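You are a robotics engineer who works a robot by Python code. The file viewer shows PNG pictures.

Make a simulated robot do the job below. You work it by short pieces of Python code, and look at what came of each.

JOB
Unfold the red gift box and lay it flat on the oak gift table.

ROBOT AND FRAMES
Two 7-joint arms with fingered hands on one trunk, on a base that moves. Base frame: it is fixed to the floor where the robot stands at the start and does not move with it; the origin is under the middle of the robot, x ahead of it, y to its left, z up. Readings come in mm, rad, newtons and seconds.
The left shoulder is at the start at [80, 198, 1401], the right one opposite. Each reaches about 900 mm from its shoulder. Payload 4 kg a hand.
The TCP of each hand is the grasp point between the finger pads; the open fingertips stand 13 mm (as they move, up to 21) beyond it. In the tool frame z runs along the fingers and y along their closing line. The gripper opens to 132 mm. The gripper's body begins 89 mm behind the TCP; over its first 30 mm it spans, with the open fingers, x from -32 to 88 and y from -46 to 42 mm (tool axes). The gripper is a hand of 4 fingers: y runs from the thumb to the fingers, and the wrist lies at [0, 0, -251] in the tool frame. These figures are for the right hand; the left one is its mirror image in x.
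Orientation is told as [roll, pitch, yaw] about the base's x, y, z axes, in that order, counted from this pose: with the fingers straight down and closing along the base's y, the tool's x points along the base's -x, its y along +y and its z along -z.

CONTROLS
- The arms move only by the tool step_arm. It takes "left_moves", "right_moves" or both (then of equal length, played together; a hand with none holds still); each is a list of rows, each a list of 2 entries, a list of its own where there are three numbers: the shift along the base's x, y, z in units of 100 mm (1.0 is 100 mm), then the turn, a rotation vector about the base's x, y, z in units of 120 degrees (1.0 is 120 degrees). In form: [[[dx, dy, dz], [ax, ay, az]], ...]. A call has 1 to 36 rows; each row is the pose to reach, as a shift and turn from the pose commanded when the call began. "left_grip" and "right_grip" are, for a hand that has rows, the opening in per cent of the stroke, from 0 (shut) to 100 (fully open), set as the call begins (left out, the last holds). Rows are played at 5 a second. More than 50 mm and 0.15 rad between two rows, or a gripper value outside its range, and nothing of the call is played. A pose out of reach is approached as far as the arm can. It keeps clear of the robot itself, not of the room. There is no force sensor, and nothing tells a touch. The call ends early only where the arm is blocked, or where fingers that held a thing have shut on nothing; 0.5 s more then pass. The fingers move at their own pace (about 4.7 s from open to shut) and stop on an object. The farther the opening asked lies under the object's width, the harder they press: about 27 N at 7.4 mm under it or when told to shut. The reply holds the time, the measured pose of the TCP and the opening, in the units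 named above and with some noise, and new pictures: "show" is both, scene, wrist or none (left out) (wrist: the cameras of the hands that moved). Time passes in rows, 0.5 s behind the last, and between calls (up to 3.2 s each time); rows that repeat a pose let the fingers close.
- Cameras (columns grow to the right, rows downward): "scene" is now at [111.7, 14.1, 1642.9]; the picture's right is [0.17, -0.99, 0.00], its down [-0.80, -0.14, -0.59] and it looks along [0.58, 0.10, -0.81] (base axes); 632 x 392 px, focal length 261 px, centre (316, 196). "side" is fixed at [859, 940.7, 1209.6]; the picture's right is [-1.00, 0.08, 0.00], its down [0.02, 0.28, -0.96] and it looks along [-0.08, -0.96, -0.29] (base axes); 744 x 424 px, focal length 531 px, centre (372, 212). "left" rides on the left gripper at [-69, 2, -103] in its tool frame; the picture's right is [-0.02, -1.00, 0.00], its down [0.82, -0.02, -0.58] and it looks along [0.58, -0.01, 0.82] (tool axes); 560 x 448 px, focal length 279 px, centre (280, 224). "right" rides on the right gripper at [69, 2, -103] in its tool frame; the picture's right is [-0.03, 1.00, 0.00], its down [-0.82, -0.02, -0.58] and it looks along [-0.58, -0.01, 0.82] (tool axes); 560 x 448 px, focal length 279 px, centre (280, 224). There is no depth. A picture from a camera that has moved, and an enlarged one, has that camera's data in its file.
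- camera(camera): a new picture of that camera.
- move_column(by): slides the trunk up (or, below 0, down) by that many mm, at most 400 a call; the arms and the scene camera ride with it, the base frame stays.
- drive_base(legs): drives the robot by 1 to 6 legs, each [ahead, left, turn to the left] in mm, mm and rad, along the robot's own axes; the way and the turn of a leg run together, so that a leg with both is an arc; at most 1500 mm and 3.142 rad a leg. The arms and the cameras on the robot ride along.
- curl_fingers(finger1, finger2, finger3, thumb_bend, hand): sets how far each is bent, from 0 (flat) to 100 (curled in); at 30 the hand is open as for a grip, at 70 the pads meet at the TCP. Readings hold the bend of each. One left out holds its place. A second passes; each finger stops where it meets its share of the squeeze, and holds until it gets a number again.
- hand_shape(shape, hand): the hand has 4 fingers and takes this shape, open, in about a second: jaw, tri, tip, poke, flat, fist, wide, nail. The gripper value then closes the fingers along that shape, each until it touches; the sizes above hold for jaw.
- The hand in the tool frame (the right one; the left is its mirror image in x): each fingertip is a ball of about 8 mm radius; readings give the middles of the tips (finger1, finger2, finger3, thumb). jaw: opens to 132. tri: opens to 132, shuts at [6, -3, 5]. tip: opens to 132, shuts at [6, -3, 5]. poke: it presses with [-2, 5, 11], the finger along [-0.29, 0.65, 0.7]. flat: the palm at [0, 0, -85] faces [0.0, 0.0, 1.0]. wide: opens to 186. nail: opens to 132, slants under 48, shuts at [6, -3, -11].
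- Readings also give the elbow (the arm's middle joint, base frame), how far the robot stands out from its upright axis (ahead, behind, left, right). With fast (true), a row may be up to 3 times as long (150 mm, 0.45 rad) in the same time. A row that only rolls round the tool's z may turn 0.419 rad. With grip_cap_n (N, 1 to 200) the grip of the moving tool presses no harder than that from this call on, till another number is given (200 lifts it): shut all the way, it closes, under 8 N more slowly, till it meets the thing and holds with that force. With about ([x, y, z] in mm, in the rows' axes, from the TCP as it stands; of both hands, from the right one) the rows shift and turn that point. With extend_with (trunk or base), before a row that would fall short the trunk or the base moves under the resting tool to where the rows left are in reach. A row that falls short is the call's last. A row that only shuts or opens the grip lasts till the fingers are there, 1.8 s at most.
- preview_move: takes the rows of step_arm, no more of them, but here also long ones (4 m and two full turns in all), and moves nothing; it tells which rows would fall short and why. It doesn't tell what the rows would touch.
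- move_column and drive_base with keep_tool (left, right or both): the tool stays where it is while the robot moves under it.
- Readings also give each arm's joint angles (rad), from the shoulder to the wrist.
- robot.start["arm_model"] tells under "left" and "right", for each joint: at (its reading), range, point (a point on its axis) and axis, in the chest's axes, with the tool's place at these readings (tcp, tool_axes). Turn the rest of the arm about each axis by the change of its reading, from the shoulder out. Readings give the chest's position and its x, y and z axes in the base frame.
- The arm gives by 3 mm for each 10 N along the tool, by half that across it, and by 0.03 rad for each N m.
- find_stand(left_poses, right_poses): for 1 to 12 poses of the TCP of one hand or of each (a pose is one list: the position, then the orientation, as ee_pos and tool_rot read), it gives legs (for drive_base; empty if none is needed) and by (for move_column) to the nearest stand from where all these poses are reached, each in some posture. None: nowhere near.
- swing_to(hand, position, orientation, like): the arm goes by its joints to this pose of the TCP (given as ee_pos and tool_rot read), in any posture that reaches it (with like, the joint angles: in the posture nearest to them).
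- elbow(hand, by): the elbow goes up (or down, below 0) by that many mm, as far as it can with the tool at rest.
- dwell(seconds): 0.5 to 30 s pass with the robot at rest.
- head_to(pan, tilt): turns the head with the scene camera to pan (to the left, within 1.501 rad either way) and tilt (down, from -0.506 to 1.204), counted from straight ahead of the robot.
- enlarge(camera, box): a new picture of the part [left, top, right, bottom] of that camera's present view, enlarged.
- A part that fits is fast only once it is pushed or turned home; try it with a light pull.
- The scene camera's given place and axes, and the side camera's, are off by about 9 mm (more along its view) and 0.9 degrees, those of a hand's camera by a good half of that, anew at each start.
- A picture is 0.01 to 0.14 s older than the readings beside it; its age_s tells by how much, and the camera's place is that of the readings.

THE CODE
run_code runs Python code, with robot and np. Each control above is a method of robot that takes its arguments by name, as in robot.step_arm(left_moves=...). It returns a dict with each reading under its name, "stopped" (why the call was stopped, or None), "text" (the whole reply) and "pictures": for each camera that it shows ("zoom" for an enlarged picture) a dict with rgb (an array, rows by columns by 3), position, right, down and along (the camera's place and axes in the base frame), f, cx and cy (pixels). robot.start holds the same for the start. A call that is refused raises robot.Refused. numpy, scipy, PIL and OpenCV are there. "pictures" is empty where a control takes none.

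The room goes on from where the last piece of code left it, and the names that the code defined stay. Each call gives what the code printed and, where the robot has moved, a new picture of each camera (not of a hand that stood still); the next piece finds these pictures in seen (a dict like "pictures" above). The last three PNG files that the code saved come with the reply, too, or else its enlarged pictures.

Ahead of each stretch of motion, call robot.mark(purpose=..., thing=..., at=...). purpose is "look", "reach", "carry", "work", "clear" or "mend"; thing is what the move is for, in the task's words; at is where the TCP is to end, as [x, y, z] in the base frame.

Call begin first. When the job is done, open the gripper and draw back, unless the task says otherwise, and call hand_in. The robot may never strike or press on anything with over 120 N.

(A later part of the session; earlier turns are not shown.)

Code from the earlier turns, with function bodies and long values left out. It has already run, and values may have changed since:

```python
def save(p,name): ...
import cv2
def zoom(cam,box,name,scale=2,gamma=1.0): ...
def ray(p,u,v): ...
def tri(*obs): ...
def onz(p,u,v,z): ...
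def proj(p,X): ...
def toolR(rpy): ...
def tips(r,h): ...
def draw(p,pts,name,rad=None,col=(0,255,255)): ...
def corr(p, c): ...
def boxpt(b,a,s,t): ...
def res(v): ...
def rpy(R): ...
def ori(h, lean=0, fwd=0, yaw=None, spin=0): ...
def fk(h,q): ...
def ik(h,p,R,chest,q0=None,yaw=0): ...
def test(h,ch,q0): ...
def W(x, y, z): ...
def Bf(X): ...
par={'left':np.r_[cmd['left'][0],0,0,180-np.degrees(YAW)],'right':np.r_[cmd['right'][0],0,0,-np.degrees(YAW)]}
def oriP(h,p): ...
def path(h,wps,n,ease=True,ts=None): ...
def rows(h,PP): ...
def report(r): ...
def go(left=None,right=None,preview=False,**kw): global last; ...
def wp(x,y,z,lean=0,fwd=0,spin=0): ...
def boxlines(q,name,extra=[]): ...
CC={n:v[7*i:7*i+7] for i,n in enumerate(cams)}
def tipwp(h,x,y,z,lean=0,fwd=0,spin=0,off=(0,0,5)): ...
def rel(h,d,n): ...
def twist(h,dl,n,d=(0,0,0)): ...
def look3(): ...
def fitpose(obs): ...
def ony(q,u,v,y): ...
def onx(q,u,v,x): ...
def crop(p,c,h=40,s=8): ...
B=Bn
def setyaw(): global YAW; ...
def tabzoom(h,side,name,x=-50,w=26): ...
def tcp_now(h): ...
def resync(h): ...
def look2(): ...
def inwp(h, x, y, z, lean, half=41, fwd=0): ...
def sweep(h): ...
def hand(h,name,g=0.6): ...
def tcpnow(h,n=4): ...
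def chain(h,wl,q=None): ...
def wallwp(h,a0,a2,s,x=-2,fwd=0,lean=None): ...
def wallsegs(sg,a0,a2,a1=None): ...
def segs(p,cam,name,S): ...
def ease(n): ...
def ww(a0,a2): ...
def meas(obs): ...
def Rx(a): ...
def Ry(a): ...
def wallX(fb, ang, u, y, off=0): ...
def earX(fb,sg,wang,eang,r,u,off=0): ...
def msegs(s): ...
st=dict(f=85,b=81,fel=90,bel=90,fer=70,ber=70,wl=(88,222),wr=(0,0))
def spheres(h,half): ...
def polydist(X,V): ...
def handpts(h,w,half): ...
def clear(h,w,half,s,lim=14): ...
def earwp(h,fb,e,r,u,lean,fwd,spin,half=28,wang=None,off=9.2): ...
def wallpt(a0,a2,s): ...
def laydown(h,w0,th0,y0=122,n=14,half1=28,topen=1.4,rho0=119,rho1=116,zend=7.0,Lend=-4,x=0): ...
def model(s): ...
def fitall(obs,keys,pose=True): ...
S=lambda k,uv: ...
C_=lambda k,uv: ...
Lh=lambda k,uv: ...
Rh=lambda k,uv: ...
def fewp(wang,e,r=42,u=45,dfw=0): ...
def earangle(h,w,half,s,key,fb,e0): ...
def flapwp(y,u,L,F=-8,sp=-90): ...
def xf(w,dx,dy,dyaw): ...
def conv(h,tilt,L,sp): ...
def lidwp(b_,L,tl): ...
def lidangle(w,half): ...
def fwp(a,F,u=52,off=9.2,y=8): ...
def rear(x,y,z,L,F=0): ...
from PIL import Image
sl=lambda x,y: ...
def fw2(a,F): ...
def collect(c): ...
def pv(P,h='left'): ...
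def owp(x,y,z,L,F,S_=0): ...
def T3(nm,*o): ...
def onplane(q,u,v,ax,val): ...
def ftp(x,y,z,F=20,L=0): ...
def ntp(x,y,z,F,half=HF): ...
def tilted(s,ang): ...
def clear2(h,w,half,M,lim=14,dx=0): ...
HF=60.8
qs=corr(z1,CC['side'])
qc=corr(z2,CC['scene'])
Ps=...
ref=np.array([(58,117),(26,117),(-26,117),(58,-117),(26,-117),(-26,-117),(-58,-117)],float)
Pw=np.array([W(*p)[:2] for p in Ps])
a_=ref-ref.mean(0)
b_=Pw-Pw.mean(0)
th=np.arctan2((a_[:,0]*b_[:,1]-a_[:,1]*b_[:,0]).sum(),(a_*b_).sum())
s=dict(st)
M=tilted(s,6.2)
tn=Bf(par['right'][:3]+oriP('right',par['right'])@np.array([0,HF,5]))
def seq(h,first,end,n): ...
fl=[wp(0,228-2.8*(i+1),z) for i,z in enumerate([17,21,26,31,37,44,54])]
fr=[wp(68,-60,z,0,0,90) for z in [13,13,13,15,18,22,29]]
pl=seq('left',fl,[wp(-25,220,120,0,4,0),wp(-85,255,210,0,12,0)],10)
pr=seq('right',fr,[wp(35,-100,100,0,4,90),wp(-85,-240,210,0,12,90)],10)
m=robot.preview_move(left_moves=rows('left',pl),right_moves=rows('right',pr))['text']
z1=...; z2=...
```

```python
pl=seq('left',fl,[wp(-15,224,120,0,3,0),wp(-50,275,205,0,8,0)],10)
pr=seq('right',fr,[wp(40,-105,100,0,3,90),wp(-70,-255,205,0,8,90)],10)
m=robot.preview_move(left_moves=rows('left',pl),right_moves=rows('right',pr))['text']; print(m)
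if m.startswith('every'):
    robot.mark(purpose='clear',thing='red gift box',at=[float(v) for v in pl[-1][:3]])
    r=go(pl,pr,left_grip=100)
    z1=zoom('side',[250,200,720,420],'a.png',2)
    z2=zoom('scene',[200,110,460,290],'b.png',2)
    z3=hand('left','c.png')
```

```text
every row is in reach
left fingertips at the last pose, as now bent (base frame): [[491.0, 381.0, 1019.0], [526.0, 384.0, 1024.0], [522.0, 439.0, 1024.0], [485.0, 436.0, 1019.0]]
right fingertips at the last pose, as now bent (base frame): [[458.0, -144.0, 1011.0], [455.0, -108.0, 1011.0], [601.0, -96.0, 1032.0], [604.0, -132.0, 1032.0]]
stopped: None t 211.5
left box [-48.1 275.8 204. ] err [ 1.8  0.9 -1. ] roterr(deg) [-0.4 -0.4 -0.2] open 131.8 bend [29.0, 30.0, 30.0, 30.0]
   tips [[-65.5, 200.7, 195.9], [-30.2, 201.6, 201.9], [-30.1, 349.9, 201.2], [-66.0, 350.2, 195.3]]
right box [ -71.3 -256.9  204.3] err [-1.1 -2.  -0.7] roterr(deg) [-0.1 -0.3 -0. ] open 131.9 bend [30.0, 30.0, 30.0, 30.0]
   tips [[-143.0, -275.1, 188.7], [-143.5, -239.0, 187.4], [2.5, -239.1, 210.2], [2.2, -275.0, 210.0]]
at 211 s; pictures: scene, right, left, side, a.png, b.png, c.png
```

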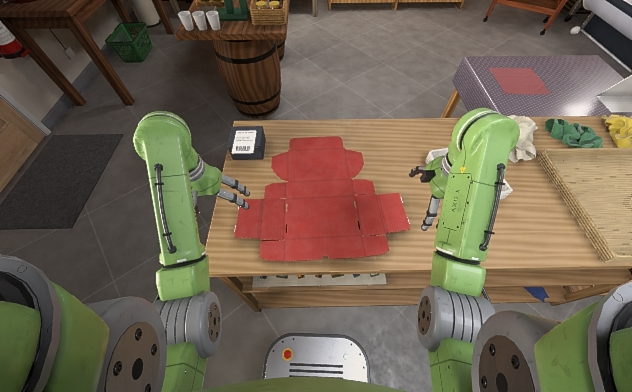

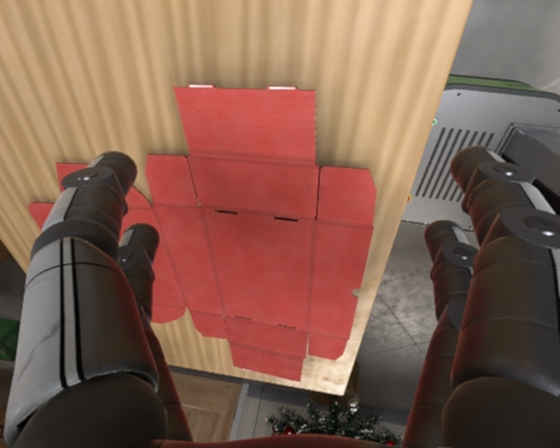

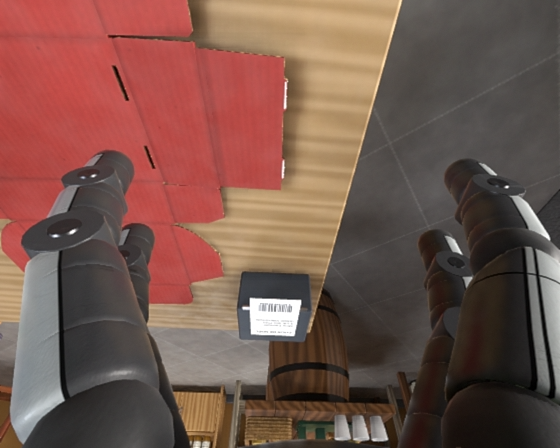

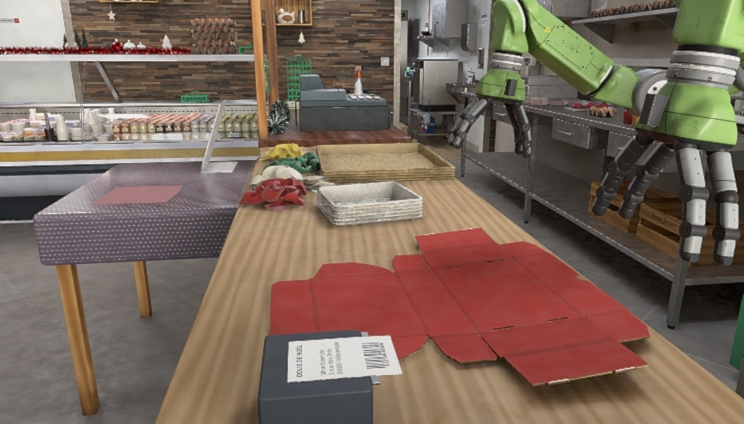

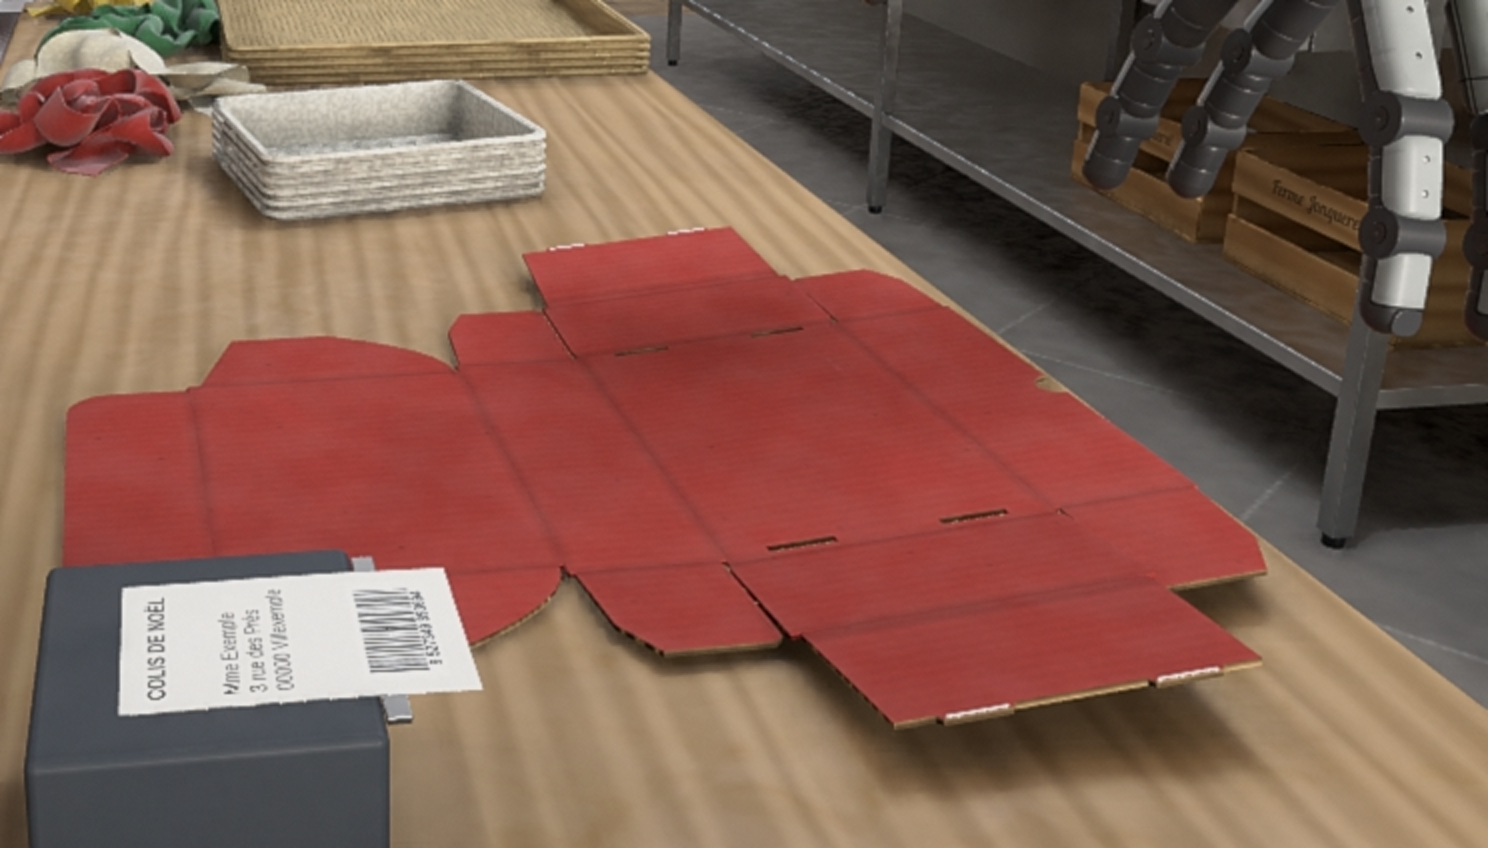

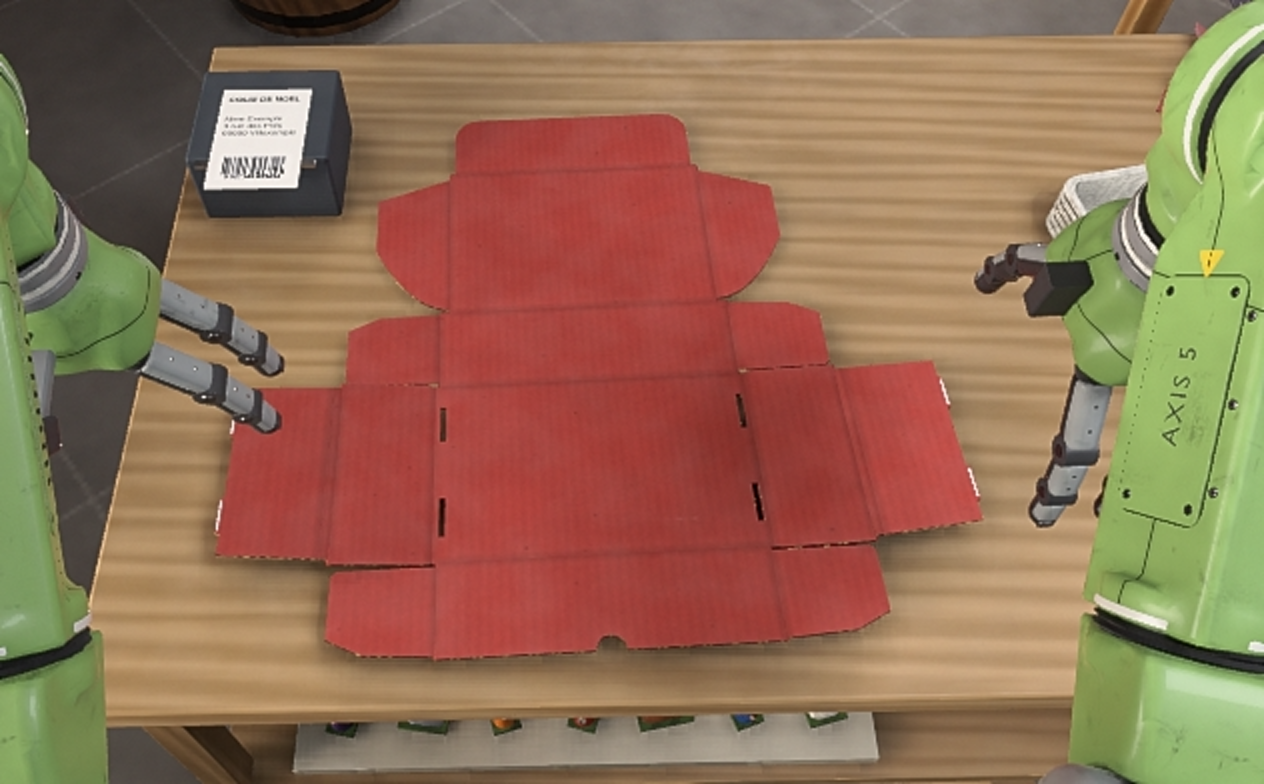

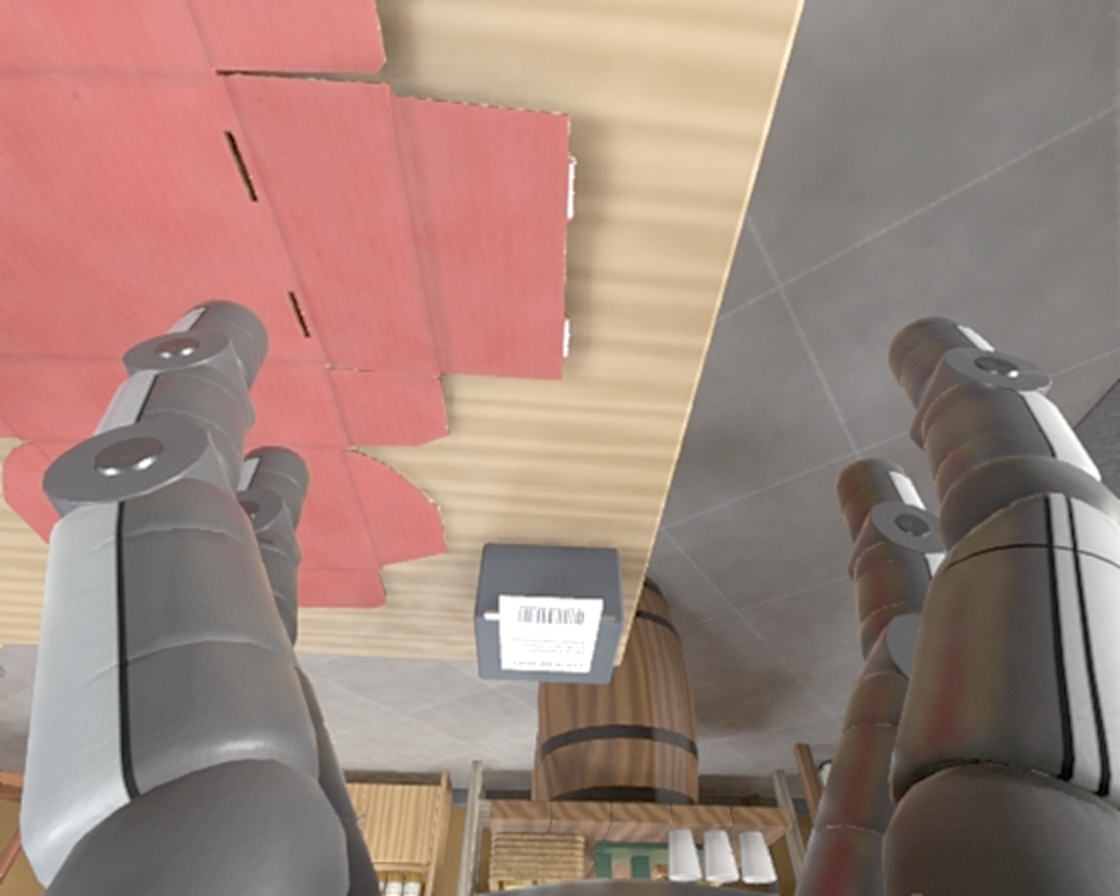

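```python
qs=corr(z1,CC['side']); qc=corr(z2,CC['scene']); ql=corr(z3,CC['left'])
P_={}
for nm,a,b in [('L tip front',(1262,659),(216,555)),('L outer back',(793,636),(343,386)),('floor FL',(1060,511),(435,565)),('floor BL',(725,562),(438,386)),('floor FR',(836,320),(772,548)),('floor BR',(576,357),(738,371)),('R tip back',(522,255),(932,361)),('R tip front',(730,227),(983,520)),('R outer front',(789,276),(877,541)),('front L',(1196,487),(433,660)),('front R',(948,307),(789,639)),('fel',(1266,571),(325,638)),('fer',(866,269),(890,610)),('tuck R',(187,389),(697,165)),('flap R',(232,342),(770,185)),('bel',(665,652),(349,331)),('ber',(461,315),(820,314))]:
    P_[nm]=T3(nm,(qs,*a),(qc,*b))
P_['L tip back']=T3('L tip back',(qs,895,724),(ql,561,378)); P_['L outer front']=T3('L outer front',(qc,329,565),(ql,390,83))
def ang(a,b): d=P_[b]-P_[a]; return round(float(np.degrees(np.arcsin(d[2]/np.linalg.norm(d)))),1)
print('floor',ang('floor BL','floor FL'),ang('floor BR','floor FR'),'front',ang('floor FL','front L'),ang('floor FR','front R'))
print('left outer',ang('floor BL','L outer back'),'inner',ang('L outer back','L tip back'),'right outer',ang('floor FR','R outer front'),'inner',ang('R outer front','R tip front'))
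for k in('front L','front R','fel'): X=W(*P_[k]); print(k,'margin to table edge',round(X[0]-(397-0.0507*(X[1]-120))))
s0=robot.start['pictures']['side']['rgb']; s1=robot.camera(camera='side')['pictures']['side']['rgb']
Image.fromarray(np.vstack([s0,s1])).resize((1116,1272)).save('a.png')
```

```text
L tip front [-71.6 273.3  30. ] [0. 0.]
L outer back [ 79.3 196.2   8.8] [0.3 0.3]
floor FL [-81.1 121.7  13.1] [0.5 0.5]
floor BL [ 79.7 121.7   1.5] [0.4 0.4]
floor FR [ -81.2 -121.    14.4] [0.9 0.9]
floor BR [  79.5 -119.9    2.4] [0.6 0.6]
R tip back [  73.2 -273.6   12.9] [0.8 0.8]
R tip front [ -72.5 -273.7   24.3] [1.2 1.2]
R outer front [ -81.9 -196.1   16.4] [0. 0.]
front L [-151.6  121.    18.3] [0.8 0.8]
front R [-151.6 -120.7   18.8] [0. 0.]
fel [-132.3  195.5   17.8] [0. 0.]
fer [-134.1 -194.3   18.1] [0.8 0.8]
tuck R [ 306.2 -113.1    2.2] [0. 0.]
flap R [ 276.  -175.5    3.8] [0.2 0.2]
bel [133.6 195.    6.9] [0.4 0.4]
ber [ 131.6 -195.6    3.3] [0.7 0.7]
L tip back [ 72.8 272.4  17.7] [0.6 0.6]
L outer front [-78.2 196.7  16.3] [0.6 0.6]
floor 4.1 4.3 front 4.2 3.6
left outer 5.6 inner 6.6 right outer 1.5 inner 5.8
front L margin to table edge 26
front R margin to table edge 35
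fel margin to table edge 43
at 211 s; pictures: a.png
```

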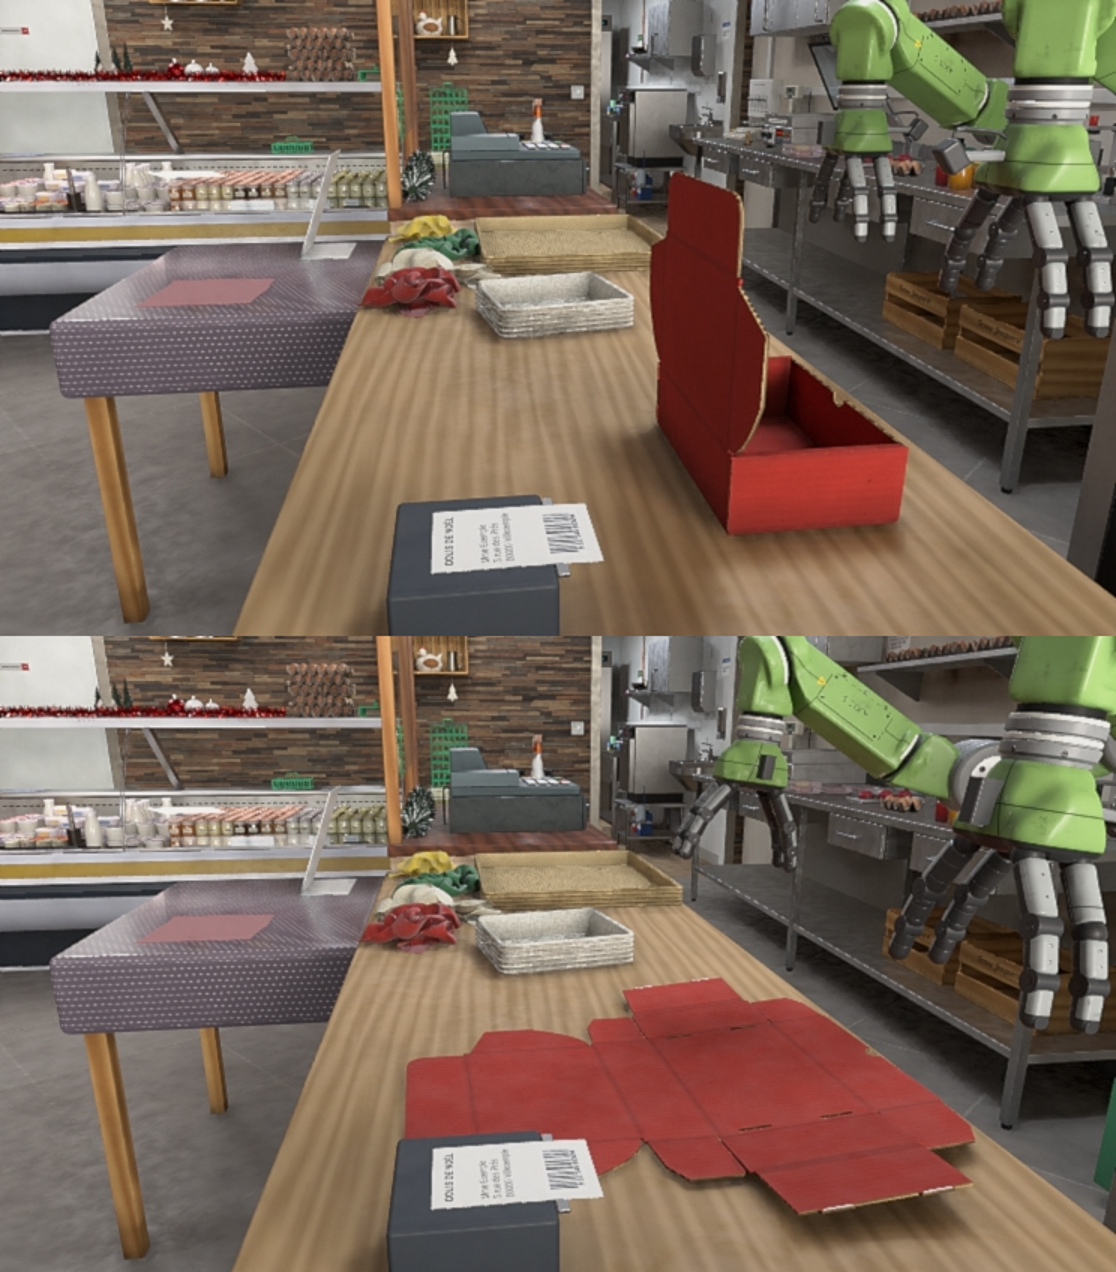

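```python
r=robot.dwell(seconds=3)
zz=zoom('side',[250,200,720,420],'a.png',2)
g0=cv2.cvtColor(z1['rgb'],cv2.COLOR_RGB2GRAY); g1=cv2.cvtColor(zz['rgb'],cv2.COLOR_RGB2GRAY)
pts=np.float32([(1262,659),(895,724),(730,227),(522,255),(1266,571),(187,389)]).reshape(-1,1,2)
p2,ok,_=cv2.calcOpticalFlowPyrLK(g0,g1,pts,None,winSize=(41,41)); print(np.round((p2-pts).reshape(-1,2),1).tolist(), r['left_opening'],r['right_opening'])
```

```text
[[0.0, 0.0], [0.0, 0.0], [-0.0, 0.0], [0.0, -0.0], [0.0, 0.0], [0.0, -0.0]] 131.8 131.9
at 214 s; pictures: scene, side, a.png
```

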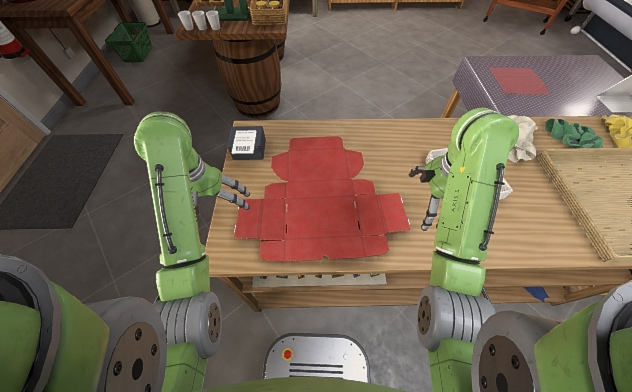

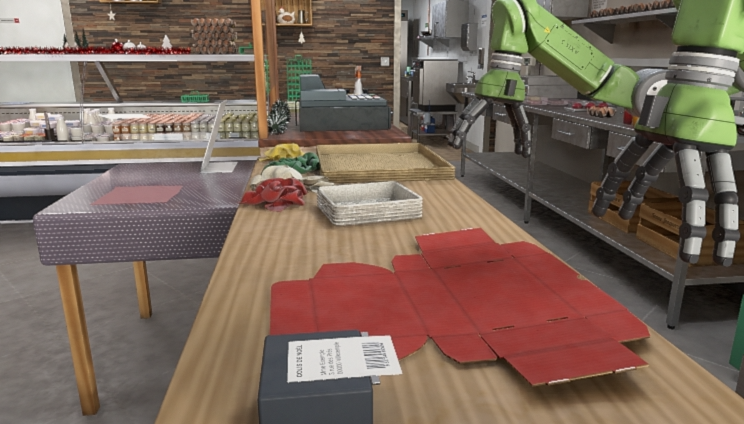

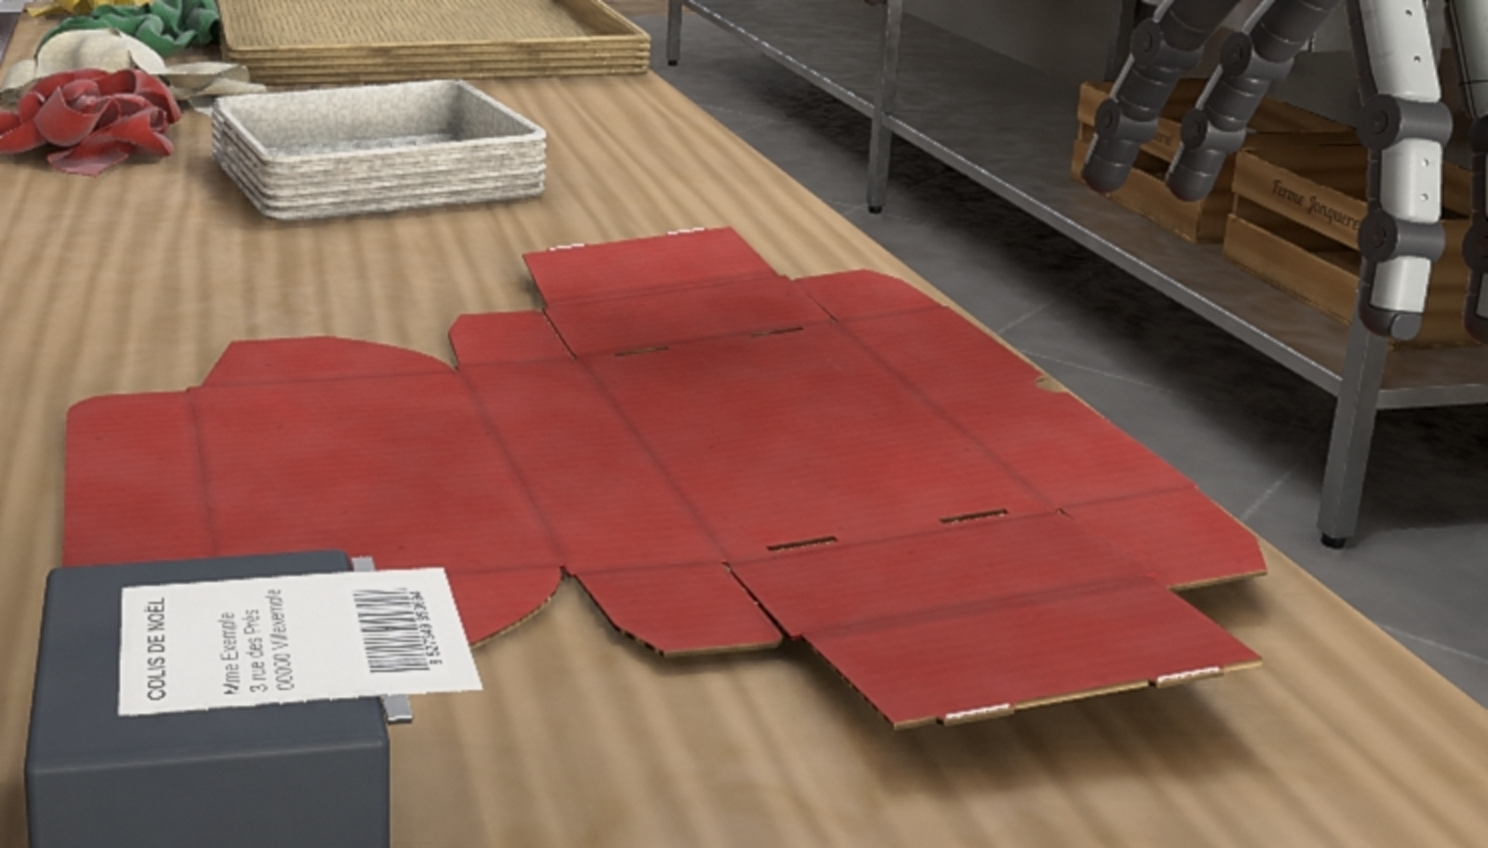

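Request:
hand_in()

```text
Handed in.
```

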